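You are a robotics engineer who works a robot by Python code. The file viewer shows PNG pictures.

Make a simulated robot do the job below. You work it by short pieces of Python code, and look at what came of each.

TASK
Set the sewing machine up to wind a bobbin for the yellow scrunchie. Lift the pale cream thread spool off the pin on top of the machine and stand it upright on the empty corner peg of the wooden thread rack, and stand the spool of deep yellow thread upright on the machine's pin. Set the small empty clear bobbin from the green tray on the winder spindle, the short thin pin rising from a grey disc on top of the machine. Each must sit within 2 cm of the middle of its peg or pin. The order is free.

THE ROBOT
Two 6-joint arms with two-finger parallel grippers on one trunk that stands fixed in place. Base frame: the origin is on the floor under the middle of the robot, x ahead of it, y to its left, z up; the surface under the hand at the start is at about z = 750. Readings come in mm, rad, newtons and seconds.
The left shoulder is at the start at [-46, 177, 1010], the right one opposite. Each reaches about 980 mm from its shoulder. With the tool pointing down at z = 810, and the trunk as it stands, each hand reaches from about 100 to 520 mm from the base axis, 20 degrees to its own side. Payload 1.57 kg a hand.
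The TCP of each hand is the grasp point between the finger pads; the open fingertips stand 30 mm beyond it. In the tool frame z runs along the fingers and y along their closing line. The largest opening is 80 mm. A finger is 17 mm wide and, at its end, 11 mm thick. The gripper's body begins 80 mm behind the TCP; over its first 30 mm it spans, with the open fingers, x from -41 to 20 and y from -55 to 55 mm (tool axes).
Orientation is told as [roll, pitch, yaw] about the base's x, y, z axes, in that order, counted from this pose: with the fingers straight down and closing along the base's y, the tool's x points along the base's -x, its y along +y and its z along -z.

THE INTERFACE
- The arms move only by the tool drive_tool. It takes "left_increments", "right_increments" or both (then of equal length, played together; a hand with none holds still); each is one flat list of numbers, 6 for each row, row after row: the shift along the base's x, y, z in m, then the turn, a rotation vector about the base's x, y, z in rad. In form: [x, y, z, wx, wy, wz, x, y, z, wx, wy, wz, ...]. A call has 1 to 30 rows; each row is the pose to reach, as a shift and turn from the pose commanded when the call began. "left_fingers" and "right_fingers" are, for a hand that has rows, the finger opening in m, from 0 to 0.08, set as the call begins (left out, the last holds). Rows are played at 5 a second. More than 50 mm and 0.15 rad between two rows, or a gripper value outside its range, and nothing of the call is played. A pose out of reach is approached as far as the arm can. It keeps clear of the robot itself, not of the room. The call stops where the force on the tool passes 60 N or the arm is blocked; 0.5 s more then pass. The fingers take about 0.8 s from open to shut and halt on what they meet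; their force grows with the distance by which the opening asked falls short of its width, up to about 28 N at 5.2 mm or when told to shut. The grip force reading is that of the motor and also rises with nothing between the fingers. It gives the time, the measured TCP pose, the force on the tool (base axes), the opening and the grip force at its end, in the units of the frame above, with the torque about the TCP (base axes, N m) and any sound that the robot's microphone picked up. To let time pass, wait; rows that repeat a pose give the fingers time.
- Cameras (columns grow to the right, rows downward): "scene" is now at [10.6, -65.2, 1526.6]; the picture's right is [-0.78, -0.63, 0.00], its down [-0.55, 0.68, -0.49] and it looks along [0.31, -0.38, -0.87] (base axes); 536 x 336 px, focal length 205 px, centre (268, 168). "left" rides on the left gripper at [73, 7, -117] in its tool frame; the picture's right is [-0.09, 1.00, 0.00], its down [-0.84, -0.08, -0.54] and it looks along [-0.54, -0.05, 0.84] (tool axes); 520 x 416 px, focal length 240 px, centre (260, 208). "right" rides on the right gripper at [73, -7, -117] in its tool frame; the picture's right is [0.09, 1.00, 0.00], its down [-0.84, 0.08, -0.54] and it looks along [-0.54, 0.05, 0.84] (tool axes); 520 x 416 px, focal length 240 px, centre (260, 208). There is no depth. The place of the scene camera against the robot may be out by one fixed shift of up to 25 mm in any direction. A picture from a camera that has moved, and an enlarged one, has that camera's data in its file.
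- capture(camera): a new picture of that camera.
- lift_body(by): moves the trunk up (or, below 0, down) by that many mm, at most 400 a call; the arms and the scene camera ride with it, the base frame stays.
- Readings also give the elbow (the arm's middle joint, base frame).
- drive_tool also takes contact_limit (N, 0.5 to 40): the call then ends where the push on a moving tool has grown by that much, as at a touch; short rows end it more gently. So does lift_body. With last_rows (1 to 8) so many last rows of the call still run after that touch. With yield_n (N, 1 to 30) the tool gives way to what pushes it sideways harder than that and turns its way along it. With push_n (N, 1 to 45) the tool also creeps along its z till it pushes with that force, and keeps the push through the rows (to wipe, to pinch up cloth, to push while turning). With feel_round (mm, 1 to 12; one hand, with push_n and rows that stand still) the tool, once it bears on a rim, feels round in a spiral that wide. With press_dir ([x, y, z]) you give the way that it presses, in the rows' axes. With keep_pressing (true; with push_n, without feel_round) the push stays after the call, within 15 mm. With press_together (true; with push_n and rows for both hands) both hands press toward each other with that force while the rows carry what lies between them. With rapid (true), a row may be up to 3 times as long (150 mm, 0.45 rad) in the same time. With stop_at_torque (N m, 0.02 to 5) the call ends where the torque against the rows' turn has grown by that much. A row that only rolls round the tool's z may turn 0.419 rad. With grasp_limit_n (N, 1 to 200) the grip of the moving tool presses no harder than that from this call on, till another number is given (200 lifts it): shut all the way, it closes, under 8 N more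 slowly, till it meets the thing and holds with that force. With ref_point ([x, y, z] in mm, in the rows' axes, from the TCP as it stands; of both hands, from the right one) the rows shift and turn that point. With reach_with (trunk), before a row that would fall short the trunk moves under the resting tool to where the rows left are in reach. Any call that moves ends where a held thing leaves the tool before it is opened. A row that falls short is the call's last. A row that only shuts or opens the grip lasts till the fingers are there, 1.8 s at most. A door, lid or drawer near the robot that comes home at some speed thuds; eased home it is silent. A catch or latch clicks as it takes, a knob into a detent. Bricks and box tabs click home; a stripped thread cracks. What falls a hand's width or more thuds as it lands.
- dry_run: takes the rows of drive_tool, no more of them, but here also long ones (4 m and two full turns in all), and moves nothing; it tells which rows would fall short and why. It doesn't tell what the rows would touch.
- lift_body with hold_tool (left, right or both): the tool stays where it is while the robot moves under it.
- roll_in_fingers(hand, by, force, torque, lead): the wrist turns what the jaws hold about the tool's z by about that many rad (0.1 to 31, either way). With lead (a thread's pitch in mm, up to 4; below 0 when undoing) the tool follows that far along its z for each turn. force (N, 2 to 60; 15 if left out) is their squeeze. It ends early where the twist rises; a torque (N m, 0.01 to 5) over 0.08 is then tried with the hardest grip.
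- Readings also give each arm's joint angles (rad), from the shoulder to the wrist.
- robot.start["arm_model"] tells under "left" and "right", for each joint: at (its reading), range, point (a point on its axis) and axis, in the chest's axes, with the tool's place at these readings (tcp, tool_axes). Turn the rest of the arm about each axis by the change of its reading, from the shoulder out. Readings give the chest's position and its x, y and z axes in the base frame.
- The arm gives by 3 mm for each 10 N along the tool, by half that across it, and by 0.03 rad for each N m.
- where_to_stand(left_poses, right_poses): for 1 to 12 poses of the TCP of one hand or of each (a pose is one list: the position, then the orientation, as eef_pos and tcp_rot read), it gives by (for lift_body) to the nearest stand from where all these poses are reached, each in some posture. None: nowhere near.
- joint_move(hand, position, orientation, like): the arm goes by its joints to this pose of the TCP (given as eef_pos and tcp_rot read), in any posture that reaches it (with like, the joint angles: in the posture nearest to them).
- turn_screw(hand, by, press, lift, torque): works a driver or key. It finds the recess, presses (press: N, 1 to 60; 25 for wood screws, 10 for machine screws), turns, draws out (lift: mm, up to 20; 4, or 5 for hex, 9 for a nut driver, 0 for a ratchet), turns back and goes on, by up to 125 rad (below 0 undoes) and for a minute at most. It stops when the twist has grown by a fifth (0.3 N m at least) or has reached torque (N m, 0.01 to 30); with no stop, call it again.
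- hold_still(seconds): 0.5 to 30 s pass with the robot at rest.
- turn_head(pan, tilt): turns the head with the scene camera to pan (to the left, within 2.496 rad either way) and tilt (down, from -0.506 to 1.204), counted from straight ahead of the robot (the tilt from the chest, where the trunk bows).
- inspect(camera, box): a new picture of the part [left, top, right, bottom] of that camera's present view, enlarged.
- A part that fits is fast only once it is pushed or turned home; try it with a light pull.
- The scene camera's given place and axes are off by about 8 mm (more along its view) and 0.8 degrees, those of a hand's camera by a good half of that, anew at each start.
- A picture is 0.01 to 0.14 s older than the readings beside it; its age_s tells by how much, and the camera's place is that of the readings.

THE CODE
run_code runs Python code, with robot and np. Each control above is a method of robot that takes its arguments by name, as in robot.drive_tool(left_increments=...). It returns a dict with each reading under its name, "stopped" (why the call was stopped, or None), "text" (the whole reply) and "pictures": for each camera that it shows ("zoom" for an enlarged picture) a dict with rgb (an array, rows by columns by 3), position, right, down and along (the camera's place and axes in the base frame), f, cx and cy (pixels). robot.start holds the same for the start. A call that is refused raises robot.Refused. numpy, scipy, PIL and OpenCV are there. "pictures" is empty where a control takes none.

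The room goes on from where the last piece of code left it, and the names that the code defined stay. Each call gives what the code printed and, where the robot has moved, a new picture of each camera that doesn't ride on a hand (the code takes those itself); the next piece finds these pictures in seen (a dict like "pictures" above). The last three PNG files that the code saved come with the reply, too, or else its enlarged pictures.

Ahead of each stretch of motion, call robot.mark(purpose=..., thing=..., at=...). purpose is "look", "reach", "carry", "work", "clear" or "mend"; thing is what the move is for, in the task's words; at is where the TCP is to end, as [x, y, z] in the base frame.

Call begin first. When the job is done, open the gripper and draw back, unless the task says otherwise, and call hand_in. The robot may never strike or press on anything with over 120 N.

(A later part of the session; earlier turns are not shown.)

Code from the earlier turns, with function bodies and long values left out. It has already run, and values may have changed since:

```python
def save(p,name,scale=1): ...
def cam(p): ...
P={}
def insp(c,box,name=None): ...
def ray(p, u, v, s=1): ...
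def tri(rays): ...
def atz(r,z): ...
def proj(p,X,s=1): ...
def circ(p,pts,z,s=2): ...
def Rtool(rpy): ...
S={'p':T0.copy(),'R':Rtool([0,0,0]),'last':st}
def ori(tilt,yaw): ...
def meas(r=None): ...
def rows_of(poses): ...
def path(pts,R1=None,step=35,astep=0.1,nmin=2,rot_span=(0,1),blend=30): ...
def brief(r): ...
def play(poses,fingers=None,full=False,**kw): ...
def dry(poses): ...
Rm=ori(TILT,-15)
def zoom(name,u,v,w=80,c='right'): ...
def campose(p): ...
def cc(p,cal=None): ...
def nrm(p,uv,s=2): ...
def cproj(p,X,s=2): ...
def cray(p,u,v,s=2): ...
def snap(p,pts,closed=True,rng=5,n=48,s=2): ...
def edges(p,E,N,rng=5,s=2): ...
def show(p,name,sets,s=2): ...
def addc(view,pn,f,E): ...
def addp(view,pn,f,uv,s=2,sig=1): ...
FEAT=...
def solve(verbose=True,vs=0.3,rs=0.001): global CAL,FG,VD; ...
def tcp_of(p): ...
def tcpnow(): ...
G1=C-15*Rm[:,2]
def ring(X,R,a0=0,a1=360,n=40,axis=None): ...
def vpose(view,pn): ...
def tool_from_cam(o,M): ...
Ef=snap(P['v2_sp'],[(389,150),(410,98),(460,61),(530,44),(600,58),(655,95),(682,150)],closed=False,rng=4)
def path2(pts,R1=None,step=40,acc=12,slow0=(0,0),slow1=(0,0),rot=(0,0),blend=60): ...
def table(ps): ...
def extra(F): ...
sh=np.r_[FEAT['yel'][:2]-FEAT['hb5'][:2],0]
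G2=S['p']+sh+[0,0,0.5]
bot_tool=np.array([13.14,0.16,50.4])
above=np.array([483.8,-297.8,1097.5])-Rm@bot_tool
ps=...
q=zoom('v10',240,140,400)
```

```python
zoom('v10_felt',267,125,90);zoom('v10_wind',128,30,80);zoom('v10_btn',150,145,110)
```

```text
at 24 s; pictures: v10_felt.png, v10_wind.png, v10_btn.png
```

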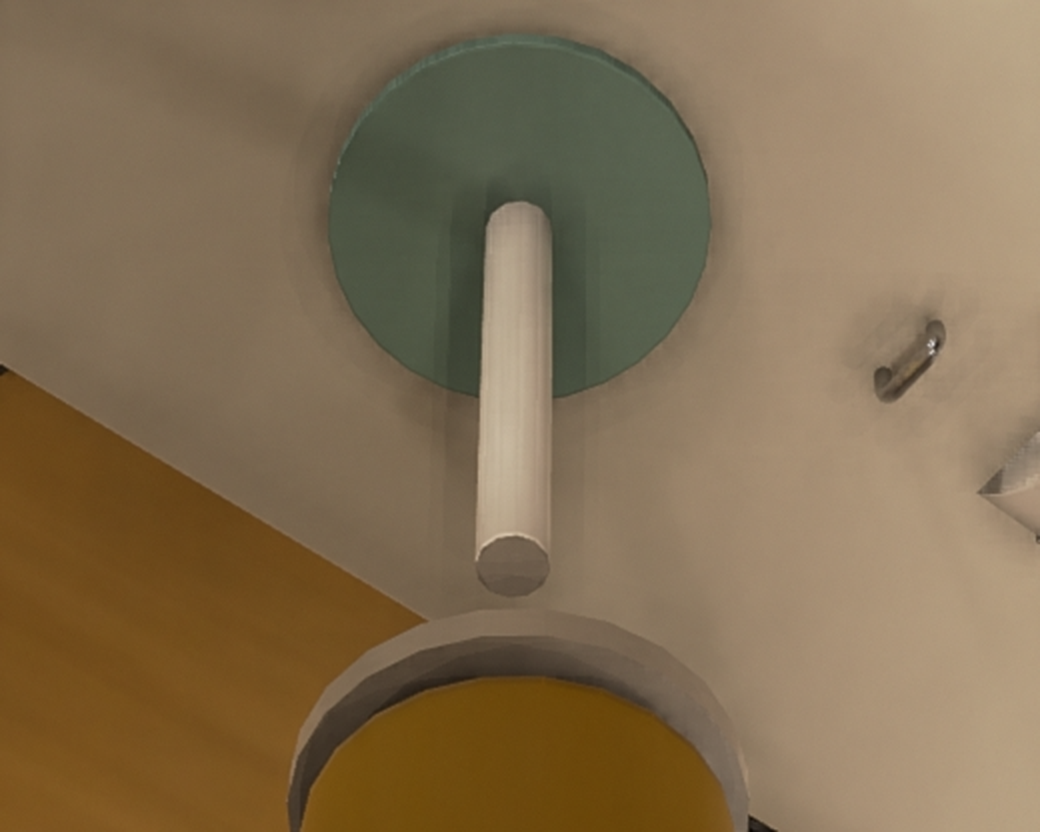

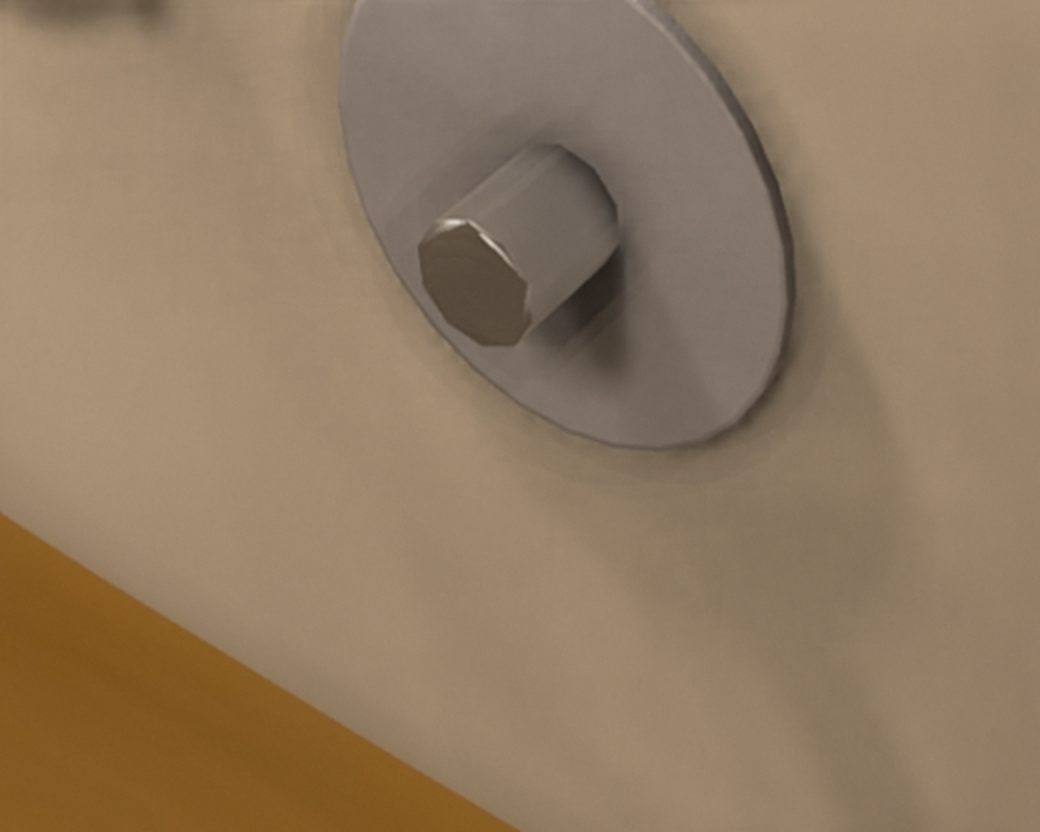

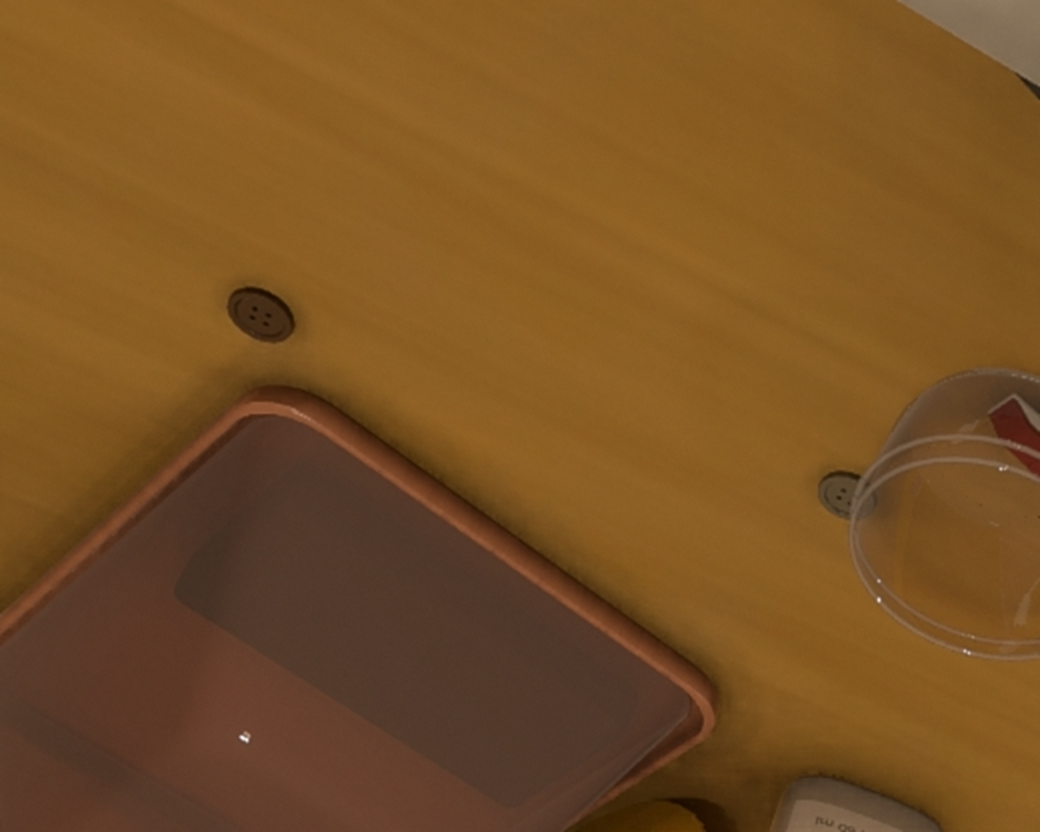

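```python
F1=snap(P['v10_felt'],[(330,220),(342,290),(385,355),(440,388),(470,396)],closed=False,n=16)
F2=snap(P['v10_felt'],[(565,397),(620,375),(675,325),(702,270),(710,215)],closed=False,n=16)
F3=snap(P['v10_felt'],[(350,135),(400,75),(460,43),(520,35),(590,47),(650,85),(692,140)],closed=False,n=24)
PT=snap(P['v10_felt'],[(476,565),(487,543),(513,534),(539,543),(549,565),(539,587),(513,596),(487,587)],n=24,rng=4)
HB=snap(P['v10_pin'],[(333,640),(352,580),(405,523),(480,490),(545,485),(630,501),(700,547),(738,608),(746,655)],closed=False)
C1=snap(P['v10_top'],[(222,603),(270,671),(380,721),(530,739),(680,718),(790,661),(830,618)],closed=False)
C1b=snap(P['v10_top'],[(290,432),(360,397),(450,378),(530,376),(620,383),(710,409),(780,447)],closed=False,n=24)
C2=snap(P['v10_top'],[(450,569),(471,539),(528,526),(586,540),(607,571),(586,601),(528,615),(471,600)],n=24)
W1=snap(P['v10_wind'],[(350,20),(340,105),(370,225),(450,345),(560,428),(660,450),(740,420),(782,340),(783,250),(745,130),(680,42)],closed=False,rng=6)
W2=snap(P['v10_wind'],[(419,247),(440,228),(468,223),(495,252),(527,283),(528,320),(512,345),(482,344),(445,318),(422,280)],n=24)
for pn,f,E in [('v10_felt','felt',np.r_[F1,F2]),('v10_felt','pin',PT),('v10_pin','hb10',HB),('v10_top','ht10',np.r_[C1,C1b]),('v10_top','ht10/h',C2),('v10_wind','disc',W1),('v10_wind','spin',W2)]: addc('v10',pn,f,E)
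addp('v10','v10_btn','btn2',(260.5,317));addp('v10','v10_btn','btn',(843,496))
addc('v2','v2_sp','creamb',Ef)
FEAT.update(felt=[483.6,-297.7,1030.2,15,0],pin=[483.6,-297.7,1072,2.5,0],hb10=[483.6,-297.7,1097,14.5,0],ht10=[483.6,-297.7,1152,14.5,3.5],creamb=[483.6,-297.7,1030.2,14.5,0])
_ex2=extra
def extra(F): return np.r_[_ex2(F),(F['hb10'][3]-F['cream'][3])/0.02,(F['ht10'][3]-F['cream'][3])/0.02,(F['creamb'][3]-F['cream'][3])/0.02,(F['pin'][:2]-F['felt'][:2])/0.05,(F['felt'][2]-F['creamb'][2])/0.15,(F['cream'][2]-F['creamb'][2]-(F['ht'][2]-F['hb'][2]))/0.1,(F['ht10'][2]-F['hb10'][2]-(F['ht'][2]-F['hb'][2]))/0.1]
solve(False,vs=0.7,rs=0.0015)
d=FEAT['pin'][:3]-FEAT['hb10'][:3];print(d,'axis',FEAT['ht10'][:3]-FEAT['hb10'][:3])
T,R=tool_from_cam(*vpose('v10','v10_pin'));print(T,S['p'],R.T@(FEAT['hb10'][:3]-T))
show(P['v10_felt'],'a.png',[F1,F2,PT]);show(P['v10_pin'],'b.png',[HB])
```

```text
cost 213.0 CAL [-4.45 -3.8  -2.1 ] [ 0.25  0.33 -0.08] sd [0.27 0.44 1.34] [0.06 0.08 0.07] finger [ 8.1  29.93  0.57]
cream [ 483.49 -297.91 1085.3    14.48    3.51] sd [1.08 0.47 1.22]
disc [ 401.36 -379.91 1030.67   10.94    0.  ] sd [0.98 0.44 1.26]
spin [ 401.36 -380.   1043.64    2.57    0.  ] sd [0.98 0.43 1.25]
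btn [ 732.09 -552.41  751.14    0.     -0.  ] sd [1.84 1.09 2.07]
stop [ 382.19 -399.06 1038.92    0.     -0.  ] sd [0.96 0.45 1.28]
btn2 [ 656.06 -677.6   749.96    0.     -0.  ] sd [1.26 0.94 1.43]
tape [ 996.49 -434.35  766.25   -0.      0.  ] sd [8.08 2.23 5.54]
yel [ 346.41 -816.8   816.51   14.48    3.54] sd [0.87 0.76 1.26]
yelb [ 346.46 -816.78  761.5    14.46   -0.  ] sd [0.87 0.76 1.31]
peg [ 383.12 -779.81  801.88    2.3    -0.  ] sd [0.9  0.74 1.3 ]
pegb [ 383.11 -779.81  761.48   -0.      0.  ] sd [0.9  0.74 1.33]
hb [ 378.98 -773.52  852.53   14.48   -0.  ] sd [0.93 0.75 1.3 ]
ht [ 378.17 -773.06  908.21   14.47    3.55] sd [0.92 0.74 1.2 ]
bob [ 349.91 -719.68  763.55   10.1     3.25] sd [0.9  0.68 1.36]
bobb [ 350.02 -719.72  751.79   10.09    0.  ] sd [0.91 0.68 1.43]
hb5 [ 383.06 -779.71  824.45   14.48    0.  ] sd [0.95 0.78 1.38]
red [ 309.63 -854.3   815.69   14.59    3.57] sd [0.86 1.03 1.45]
felt [ 483.93 -298.05 1029.63   15.02    0.  ] sd [1.19 0.49 1.35]
pin [ 483.93 -298.05 1072.26    2.53    0.  ] sd [1.19 0.49 1.3 ]
hb10 [ 483.58 -297.44 1096.56   14.47   -0.  ] sd [1.12 0.5  1.28]
ht10 [ 483.25 -297.52 1152.26   14.48    3.55] sd [1.08 0.5  1.18]
creamb [ 483.98 -297.99 1029.63   14.48    0.  ] sd [1.15 0.48 1.34]
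[  0.35  -0.62 -24.3 ] axis [-0.33 -0.09 55.7 ]
[ 478.3  -296.33 1149.55] [ 479.03 -296.69 1149.35] [13.1   0.09 51.62]
at 24 s; pictures: a.png, b.png
```

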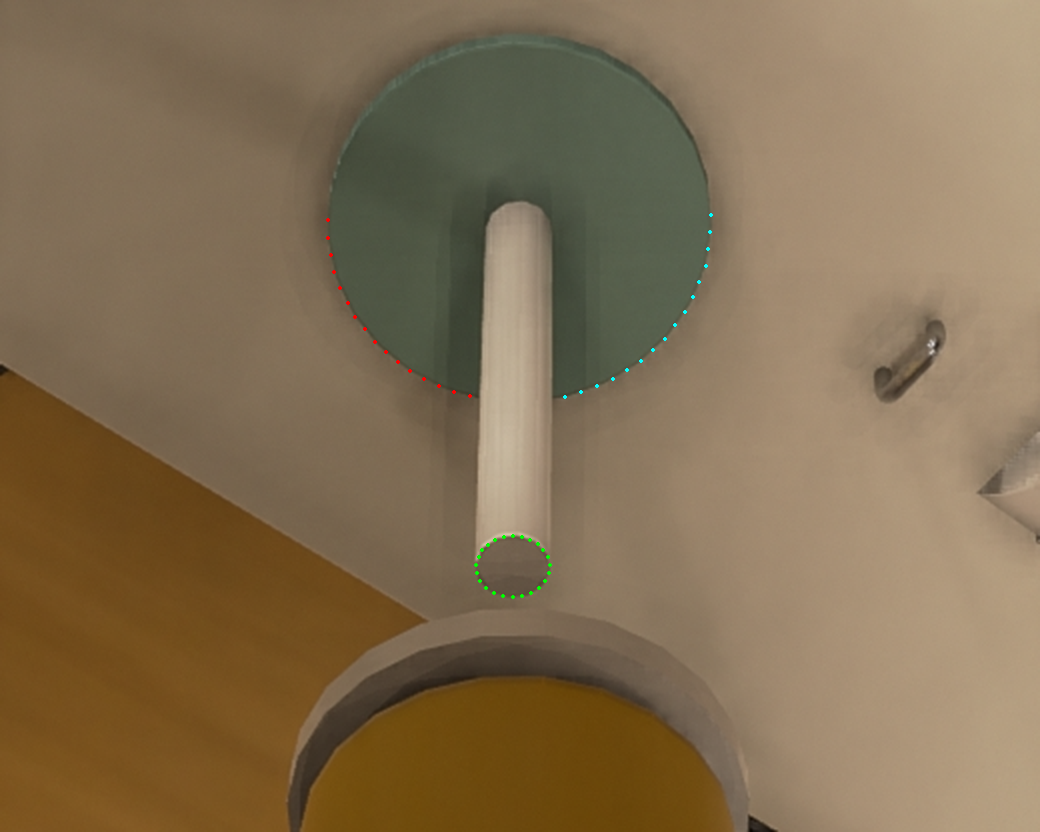

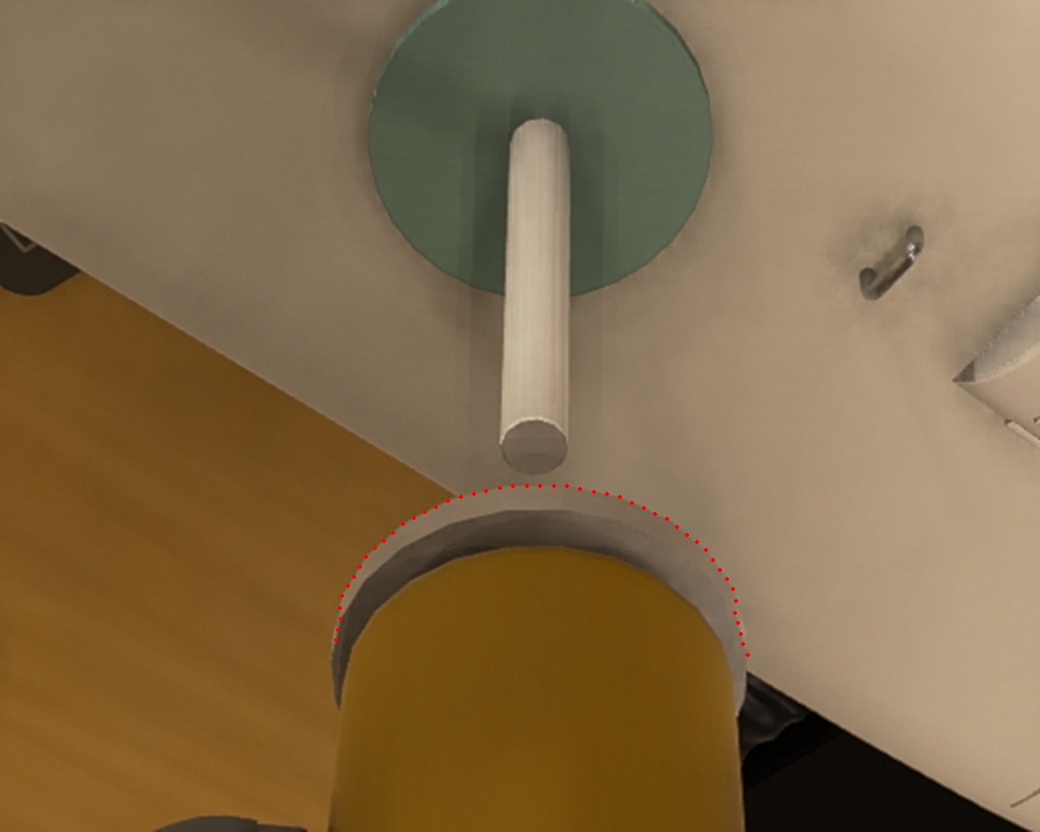

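```python
z0=S['p']+[0.4,-0.6,0]
robot.mark(purpose='carry',thing='spool of deep yellow thread',at=[float(x) for x in z0-[0,0,67]])
dz=list(np.arange(5,61,5))+[64,66,67.5,69]
r=play([(z0-[0,0,k],S['R']) for k in dz],contact_limit=4)
T,R,p=tcpnow();print('sank',z0-T)
q=zoom('v11_sp',265,180,160)
```

```text
time: 27.8
left_eef_pos: [408.2, -63.2, 1284.9]
left_tcp_rot: [-0.001, -0.001, 0.0]
left_ft_force: [-0.3, 0.4, 0.1]
left_wrist_torque: [0.04, 0.0, 0.01]
left_width: 80.0
left_grasp_force: 0.1
left_joint angles: [-0.552, 0.456, 0.0, 0.709, -0.066, 1.463, 0.555]
left_elbow: [119.7, 96.1, 1297.8]
right_eef_pos: [479.9, -298.0, 1083.7]
right_tcp_rot: [0.001, -0.352, -0.26]
right_ft_force: [-0.1, 1.6, 0.5]
right_wrist_torque: [0.01, 0.0, -0.01]
right_width: 28.1
right_grasp_force: 16.3
right_joint angles: [0.243, 0.03, 0.0, 1.597, 0.026, 1.098, 0.017]
right_elbow: [9.1, -176.9, 1348.2]
right joints allow a turn about the tool's z of: [2.967, -2.967]
trunk travel left (down, up): [-291.0, 37.0]
chest position: [-76.5, 0.8, 1013.3]
chest axes: [[0.9921, 0.0, -0.1257], [0.0, 1.0, -0.0001], [0.1257, 0.0001, 0.9921]]
head pan, tilt: [-0.894, 1.056]
stopped in row 16 (right hand): the force on the tool changed by as much as was asked; the commanded pose now lies on the row's line, as far along as the tool got
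settled tcp [ 480.27 -296.48 1083.37] err [ 0.37  1.52 -0.33] rot err deg [ 0.19 -0.17  0.16]
sank [-0.84 -0.81 65.99]
at 28 s; pictures: scene, v11_sp.png
```

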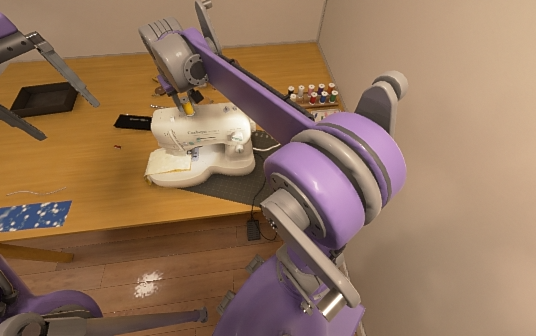

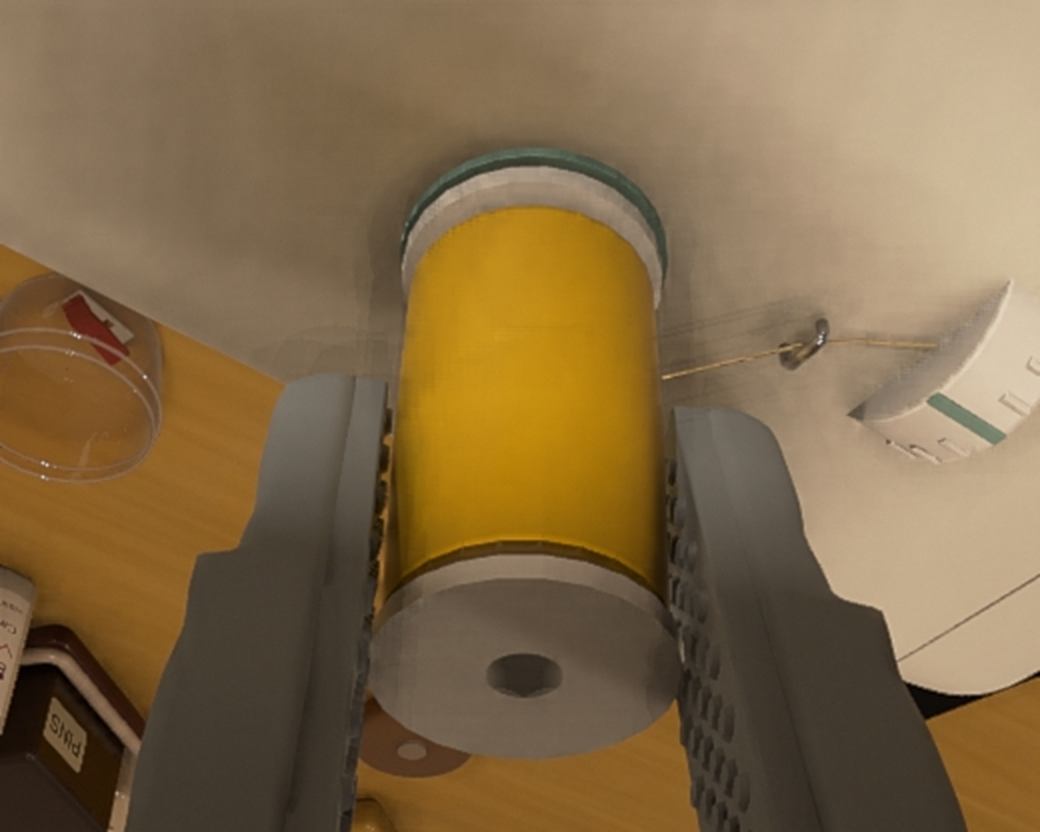

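```python
S['p']=np.r_[z0[:2],1083.3]
robot.mark(purpose='clear',thing='spool of deep yellow thread',at=[float(x) for x in S['p']+[0,0,50]])
r=play([(S['p'],S['R'])],fingers=42)
q=zoom('v12_sp',265,180,160)
def vray(view,pn,u,v):
    o,M=vpose(view,pn);d=M@np.r_[nrm(P[pn],[u,v])[0],1];return o,d/np.linalg.norm(d)
nb=np.array([0.7071,-0.7071,0]);tb=np.array([0.7071,0.7071,0]);B=FEAT['bob'][:3]
for z in [758,762,766,770]:
    a=[atz(vray('v6','v6_tray',u,v),z) for u,v in [(150,355),(700,411)]]
    b=[atz(vray('v0','r_tray',u,v),z) for u,v in [(200,395),(560,760)]]
    c=[atz(vray('v4','v4_bob',u,v),z) for u,v in [(100,546),(1000,654)]]
    print(z,[(round((x-B)@tb,1),round((x-B)@nb,1)) for x in a+b+c], 'short wall',(atz(vray('v6','v6_tray',38,200),z)-B)@tb)
print('floor fillet',[(atz(vray('v6','v6_tray',u,v),752.5)-B)@nb for u,v in [(500,322),(600,333)]])
Rb=ori(10,-45)
for t in [0,10]:
    for z in [784,850,950]: print(t,z,robot.where_to_stand(right_poses=[[347,-717,z,0,-np.radians(t),-0.785]])['text'])
```

```text
t 28.3 stopped None pos [479.9, -298.0, 1083.7] rot [0.001, -0.352, -0.26] F [0.0, 0.3, 0.0] T [0.02, -0.01, 0.0] w 42.2 g 0.0
758 [(np.float64(-22.2), np.float64(20.9)), (np.float64(68.9), np.float64(20.8)), (np.float64(-21.1), np.float64(20.2)), (np.float64(70.9), np.float64(21.4)), (np.float64(-27.6), np.float64(20.0)), (np.float64(39.7), np.float64(20.2))] short wall -40.57683404273229
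762 [(np.float64(-22.5), np.float64(18.9)), (np.float64(66.0), np.float64(18.7)), (np.float64(-20.4), np.float64(18.4)), (np.float64(71.1), np.float64(19.6)), (np.float64(-27.6), np.float64(18.6)), (np.float64(38.5), np.float64(18.9))] short wall -40.289490362721665
766 [(np.float64(-22.7), np.float64(16.8)), (np.float64(63.1), np.float64(16.7)), (np.float64(-19.7), np.float64(16.6)), (np.float64(71.2), np.float64(17.9)), (np.float64(-27.7), np.float64(17.3)), (np.float64(37.3), np.float64(17.5))] short wall -40.00214668271104
770 [(np.float64(-23.0), np.float64(14.8)), (np.float64(60.3), np.float64(14.6)), (np.float64(-19.0), np.float64(14.8)), (np.float64(71.4), np.float64(16.1)), (np.float64(-27.7), np.float64(15.9)), (np.float64(36.1), np.float64(16.1))] short wall -39.714803002700414
floor fillet [np.float64(12.624958706358697), np.float64(12.656348704415985)]
0 784 by: 0.0
0 850 by: 0.0
0 950 by: 0.0
10 784 by: 0.0
10 850 by: 0.0
10 950 by: 0.0
at 28 s; pictures: scene, v12_sp.png
```

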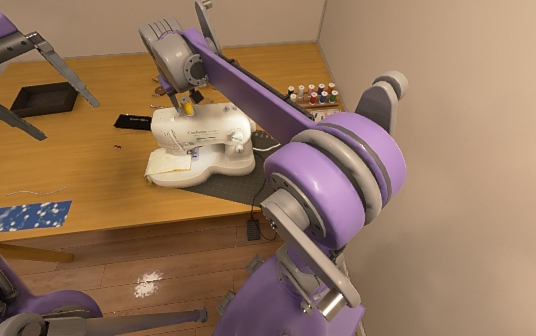

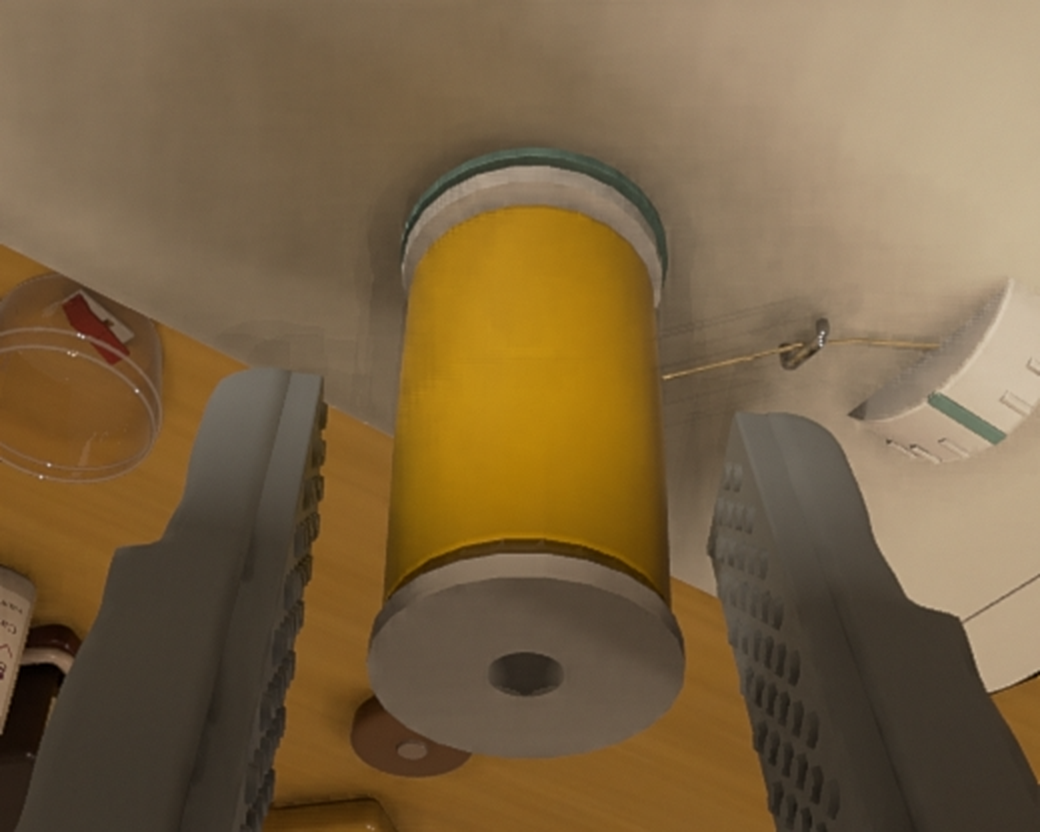

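```python
Rb=ori(0,-45)
Gb=np.array([349.9,-719.7,784.5])
pre=Gb+[0,0,38]
ps=path2([S['p']+[0,0,62],[390,-610,1135],pre+[0,0,110],pre],Rb,step=45,slow0=(30,20),rot=(60,60),blend=[(20,70),(110,100),(90,70)])
table(ps);dry(ps)
```

```text
[ 479. -297. 1092.] 8 0.0 | [ 479. -297. 1110.] 18 0.0 | [ 479. -300. 1132.] 22 0.0 | [ 470. -330. 1142.] 33 0.01 | [ 458. -371. 1143.] 43 0.03 | [ 447. -412. 1142.] 43 0.04 | [ 435. -454. 1140.] 43 0.05 | [ 423. -495. 1139.] 43 0.05 | [ 411. -537. 1135.] 43 0.06 | [ 399. -577. 1124.] 43 0.06 | [ 388. -613. 1102.] 43 0.06 | [ 378. -642. 1072.] 43 0.06 | [ 370. -664. 1036.] 43 0.05 | [ 363. -684.  998.] 43 0.05 | [ 357. -701.  959.] 43 0.04 | [ 352. -713.  918.] 43 0.04 | [ 350. -719.  878.] 40 0.02 | [ 350. -720.  849.] 30 0.0 | [ 350. -720.  830.] 19 0.0 | [ 350. -720.  822.] 7 0.0 | 
20 rows: every row is in reach
at 28 s; pictures: scene
```

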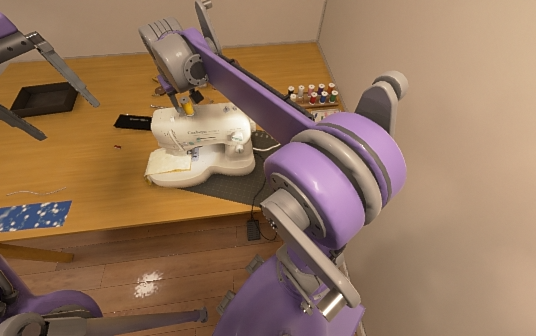

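```python
ps=path2([S['p']+[0,0,68],[390,-610,1135],pre+[0,0,110],pre],Rb,step=45,slow0=(30,20),rot=(65,60),blend=[(20,70),(110,100),(90,70)])
robot.mark(purpose='reach',thing='small empty clear bobbin',at=[float(x) for x in Gb])
r=play(ps)
T,R,p=tcpnow();P['v13']=p;save(p,'v13.png',2)
u,v=cproj(p,FEAT['bob'][:3],1)[0];q=zoom('v13_bob',u,v,80)
show(q,'v13_bob.png',[cproj(q,ring(FEAT['bob'],10.1))])
```

```text
t 32.6 stopped None pos [348.1, -719.6, 821.1] rot [0.002, -0.003, -0.785] F [-0.2, -0.4, 0.6] T [-0.07, 0.04, 0.03] w 42.2 g 0.0
settled tcp [ 348.35 -719.57  822.13] err [-1.55  0.13 -0.37] rot err deg [-0.13 -0.16 -0.03]
at 33 s; pictures: scene, v13.png, v13_bob.png
```

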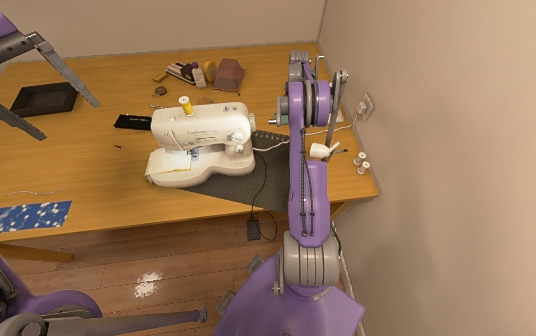

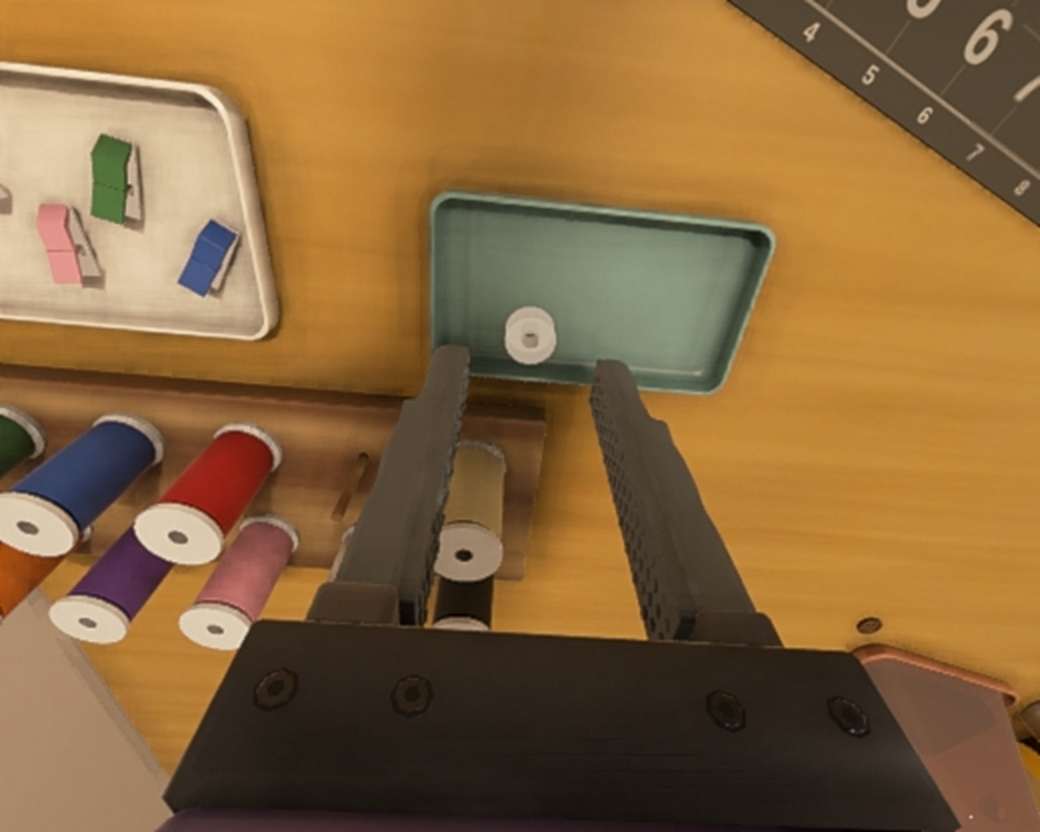

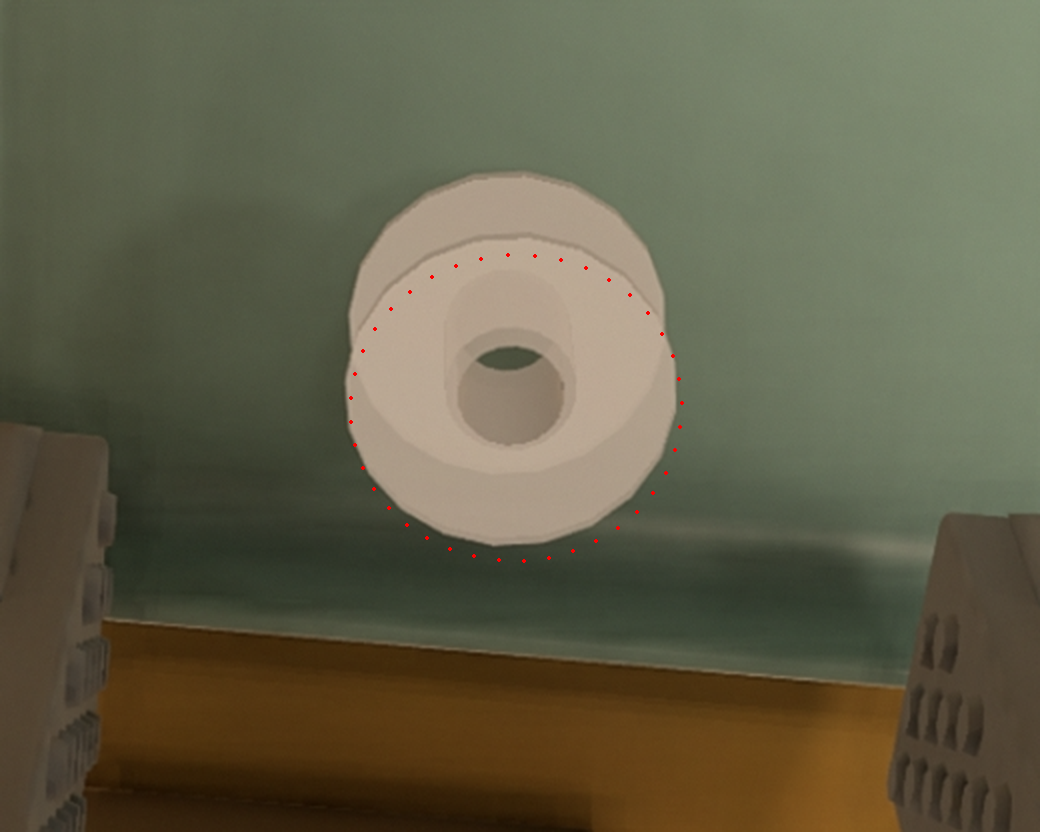

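```python
D1=snap(P['v13_bob'],[(346,385),(358,460),(410,520),(500,545),(590,526),(650,475),(676,405),(672,360)],closed=False)
D2=snap(P['v13_bob'],[(375,305),(415,267),(470,243),(520,238),(580,250),(635,285)],closed=False,n=20)
D3=snap(P['v13_bob'],[(349,315),(360,265),(405,208),(470,175),(520,171),(580,186),(640,240),(663,295)],closed=False)
D4=snap(P['v13_bob'],[(458,395),(473,361),(511,346),(548,361),(564,395),(548,431),(511,446),(473,431)],n=24)
addc('v13','v13_bob','bob',np.r_[D1,D2]);addc('v13','v13_bob','bob/h',D4);addc('v13','v13_bob','bobb',D3)
q=zoom('v13_btn',434,312,80);q=zoom('v13_red',90,268,80)
def blob(pn,u,v,r):
    g=P[pn]['rgb'].astype(float).sum(2);u,v,r=u/2,v/2,r/2
    yy,xx=np.mgrid[:g.shape[0],:g.shape[1]]+0.5;m=(xx-u)**2+(yy-v)**2<r*r
    th=(np.percentile(g[m],5)+np.percentile(g[m],95))/2;k=m&(g<th);return 2*xx[k].mean(),2*yy[k].mean()
solve(False,vs=0.7,rs=0.0015)
T,R=tool_from_cam(*vpose('v13','v13_bob'));print(T,S['p'],'bob top in tool',R.T@(FEAT['bob'][:3]-T),'bottom',R.T@(FEAT['bobb'][:3]-T))
```

```text
cost 218.1 CAL [-4.51 -3.7  -2.78] [ 0.25  0.34 -0.07] sd [0.27 0.43 1.25] [0.06 0.08 0.07] finger [ 8.13 29.87  0.69]
cream [ 483.03 -297.74 1085.73   14.48    3.51] sd [1.03 0.46 1.16]
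disc [ 400.89 -379.75 1031.09   10.94    0.  ] sd [0.91 0.41 1.2 ]
spin [ 400.89 -379.85 1044.07    2.57    0.  ] sd [0.91 0.41 1.19]
btn [ 731.51 -552.04  751.59    0.     -0.  ] sd [1.77 1.04 2.02]
stop [ 381.72 -398.91 1039.35    0.     -0.  ] sd [0.9  0.42 1.22]
btn2 [ 655.57 -677.29  750.3     0.     -0.  ] sd [1.17 0.89 1.37]
tape [ 995.96 -434.01  766.59   -0.      0.  ] sd [8.06 2.21 5.53]
yel [ 345.96 -816.57  816.78   14.48    3.54] sd [0.76 0.69 1.19]
yelb [ 346.01 -816.55  761.75   14.46   -0.  ] sd [0.76 0.69 1.26]
peg [ 382.66 -779.56  802.16    2.3    -0.  ] sd [0.8  0.67 1.24]
pegb [ 382.65 -779.56  761.74   -0.      0.  ] sd [0.8  0.68 1.28]
hb [ 378.51 -773.26  852.84   14.48   -0.  ] sd [0.83 0.69 1.24]
ht [ 377.7  -772.82  908.51   14.47    3.55] sd [0.82 0.68 1.14]
bob [ 349.42 -719.41  763.9    10.1     3.25] sd [0.8  0.61 1.3 ]
bobb [ 349.48 -719.44  752.3    10.08    0.  ] sd [0.8  0.61 1.34]
hb5 [ 382.6  -779.46  824.75   14.48    0.  ] sd [0.86 0.72 1.32]
red [ 309.18 -854.09  815.94   14.59    3.57] sd [0.76 0.98 1.4 ]
felt [ 483.43 -297.88 1030.07   15.02    0.  ] sd [1.13 0.48 1.29]
pin [ 483.42 -297.88 1072.71    2.53    0.  ] sd [1.13 0.48 1.24]
hb10 [ 483.12 -297.28 1096.96   14.47   -0.  ] sd [1.07 0.49 1.23]
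ht10 [ 482.82 -297.38 1152.66   14.48    3.55] sd [1.03 0.49 1.13]
creamb [ 483.5  -297.81 1030.07   14.48    0.  ] sd [1.09 0.46 1.28]
[ 348.72 -719.65  822.87] [ 349.9 -719.7  822.5] bob top in tool [-0.1   0.61 58.98] bottom [-0.13  0.62 70.58]
at 33 s; pictures: v13_btn.png, v13_red.png
```

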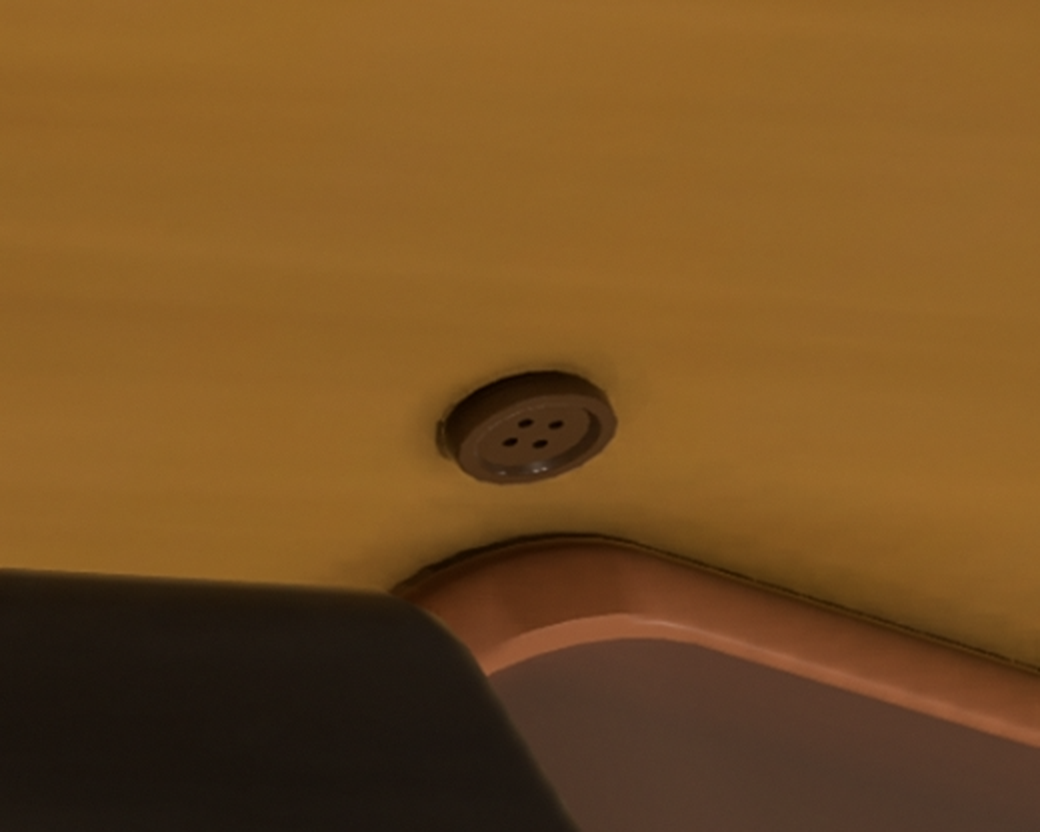

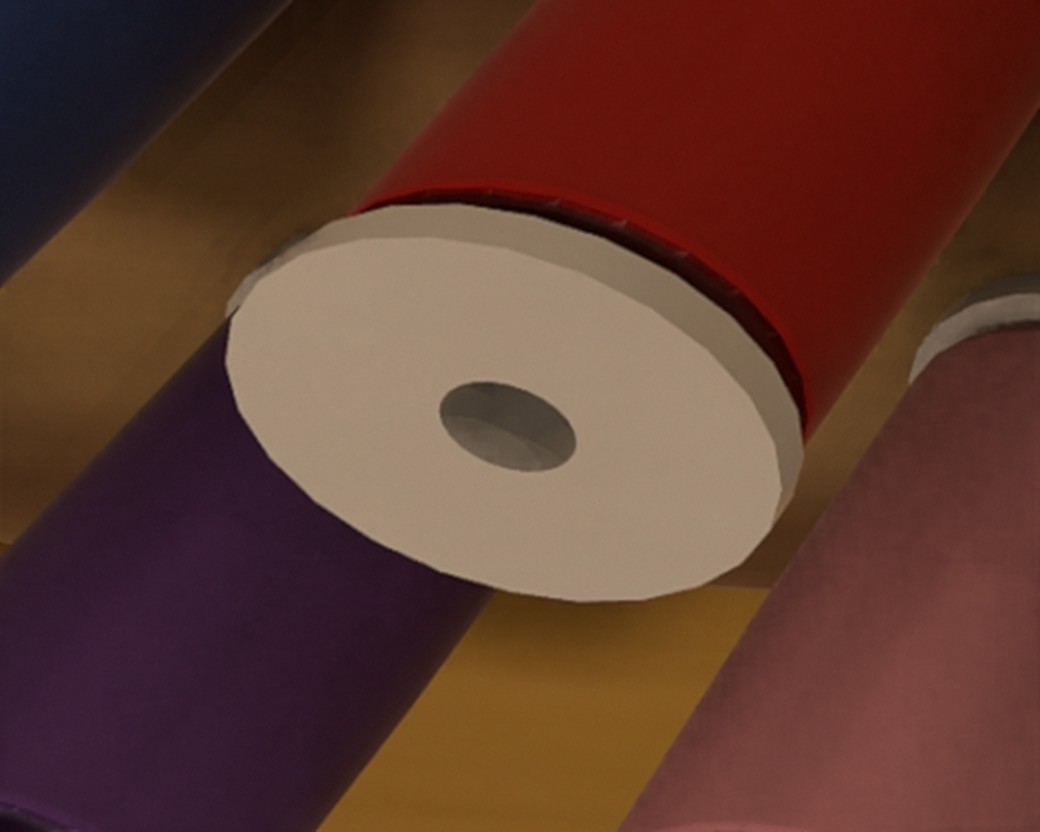

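```python
z0=S['p']+0.55*Rb[:,1]
robot.mark(purpose='reach',thing='small empty clear bobbin',at=[float(x) for x in z0-[0,0,38.7]])
r=play([(z0-[0,0,k],S['R']) for k in [5,10,15,20,25,30,34,37,38.7]],fingers=30,contact_limit=4)
T,R,p=tcpnow()
q=zoom('v14_bob',265,185,90)
```

```text
t 34.7 stopped None pos [349.6, -719.8, 784.7] rot [0.002, -0.003, -0.785] F [0.1, -0.6, 0.1] T [0.01, 0.04, 0.03] w 30.2 g 0.1
settled tcp [ 350.31 -717.81  782.66] err [ 0.02  1.5  -1.14] rot err deg [-0.03 -0.17  0.04]
at 35 s; pictures: scene, v14_bob.png
```

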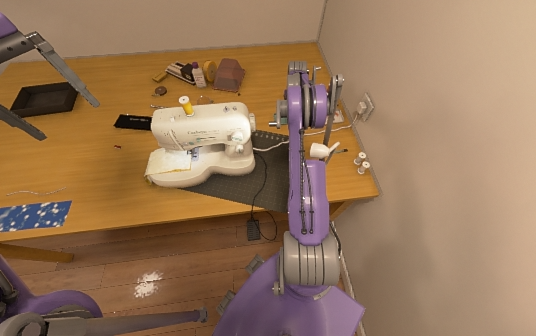

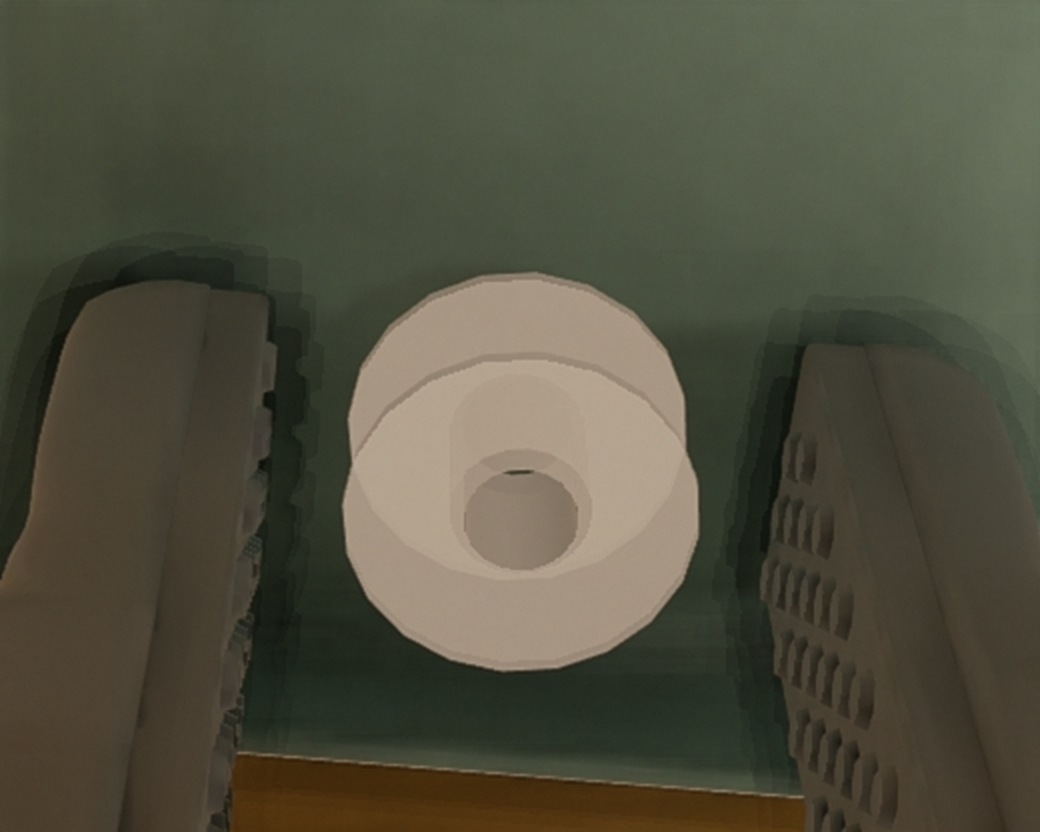

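```python
r=play([(S['p'],S['R'])],fingers=0,grasp_limit_n=12)
q=zoom('v15_bob',265,185,90)
```

```text
t 35.9 stopped None pos [349.7, -719.8, 784.8] rot [0.002, -0.003, -0.785] F [0.0, 0.0, 0.1] T [-0.01, 0.04, -0.01] w 20.0 g 10.4
at 36 s; pictures: scene, v15_bob.png
```

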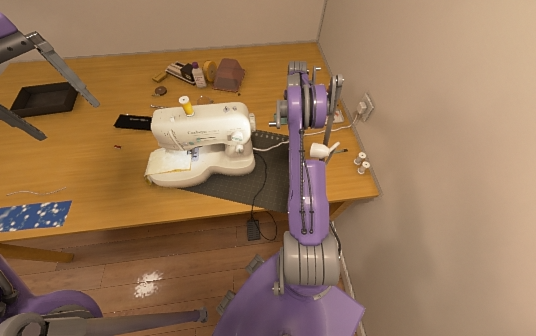

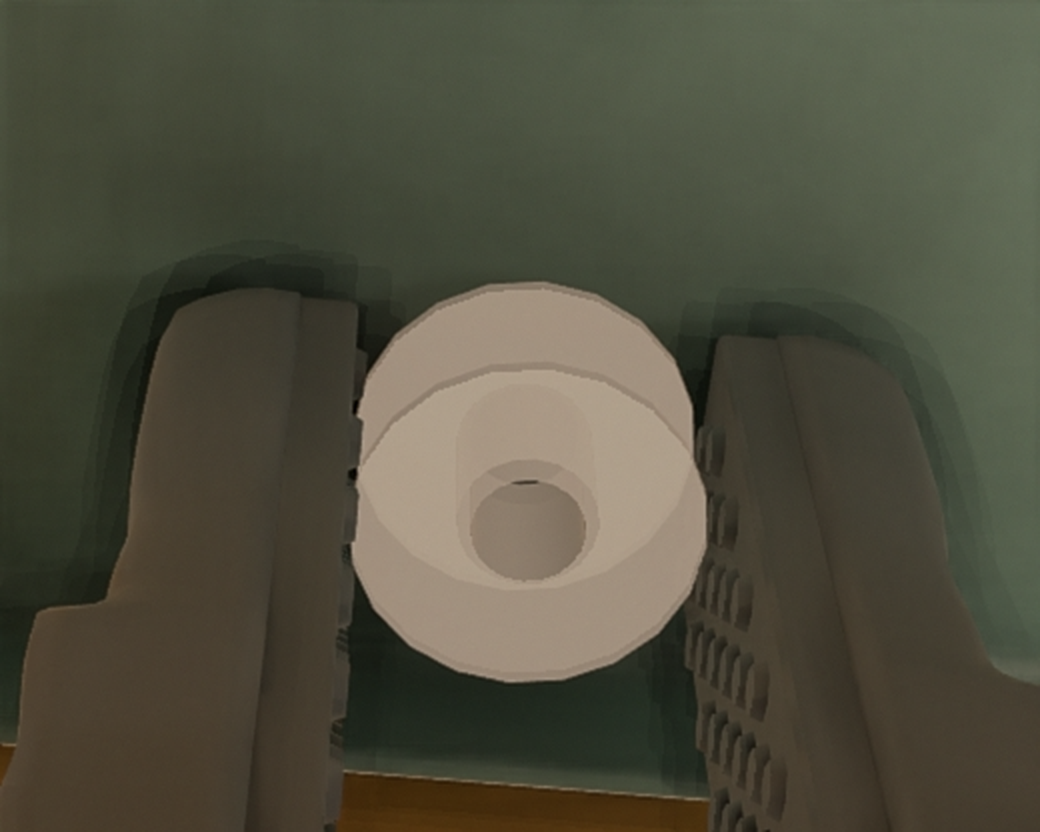

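```python
Rs=ori(0,20)
above=np.array([401.2,-379.9,1100.])
ps=path2([S['p']+[0,0,120],[372,-560,1128],above+[0,0,30],above],Rs,step=42,slow0=(15,16),rot=(40,25),blend=[(85,90),(130,90),(60,24)])
table(ps);dry(ps)
```

```text
[ 350. -719.  793.] 9 0.0 | [ 350. -719.  811.] 18 0.0 | [ 350. -718.  840.] 29 0.02 | [ 351. -712.  880.] 40 0.06 | [ 353. -699.  919.] 42 0.08 | [ 356. -681.  957.] 42 0.1 | [ 359. -657.  991.] 42 0.11 | [ 362. -633. 1025.] 42 0.11 | [ 366. -607. 1058.] 42 0.12 | [ 370. -577. 1087.] 42 0.12 | [ 375. -543. 1110.] 42 0.11 | [ 381. -504. 1125.] 42 0.1 | [ 388. -463. 1129.] 42 0.09 | [ 394. -422. 1129.] 41 0.07 | [ 399. -392. 1123.] 32 0.04 | [ 401. -380. 1108.] 19 0.0 | [ 401. -380. 1100.] 8 0.0 | 
17 rows: every row is in reach
at 36 s; pictures: scene
```

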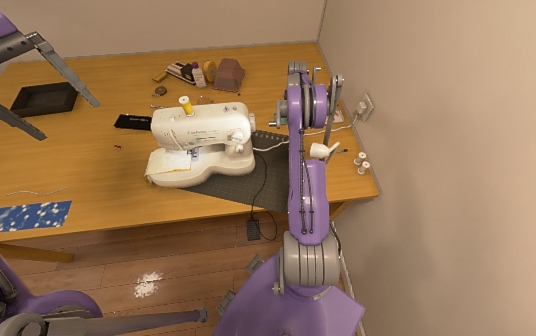

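```python
robot.mark(purpose='carry',thing='small empty clear bobbin',at=[float(x) for x in above-[0,0,37]])
r=play(ps)
T,R,p=tcpnow();P['v16']=p;save(p,'v16.png',2)
q=zoom('v16_bob',265,165,90)
u,v=cproj(p,FEAT['disc'][:3],1)[0];q=zoom('v16_wind',u-10,v,90)
```

```text
t 39.8 stopped None pos [400.9, -379.8, 1100.2] rot [0.001, 0.0, 0.351] F [0.7, 0.5, 0.8] T [0.0, 0.0, 0.01] w 20.0 g 10.3
settled tcp [ 401.67 -381.1  1100.09] err [ 0.47 -1.2   0.09] rot err deg [0.07 0.19 0.01]
at 40 s; pictures: scene, v16.png, v16_bob.png, v16_wind.png
```

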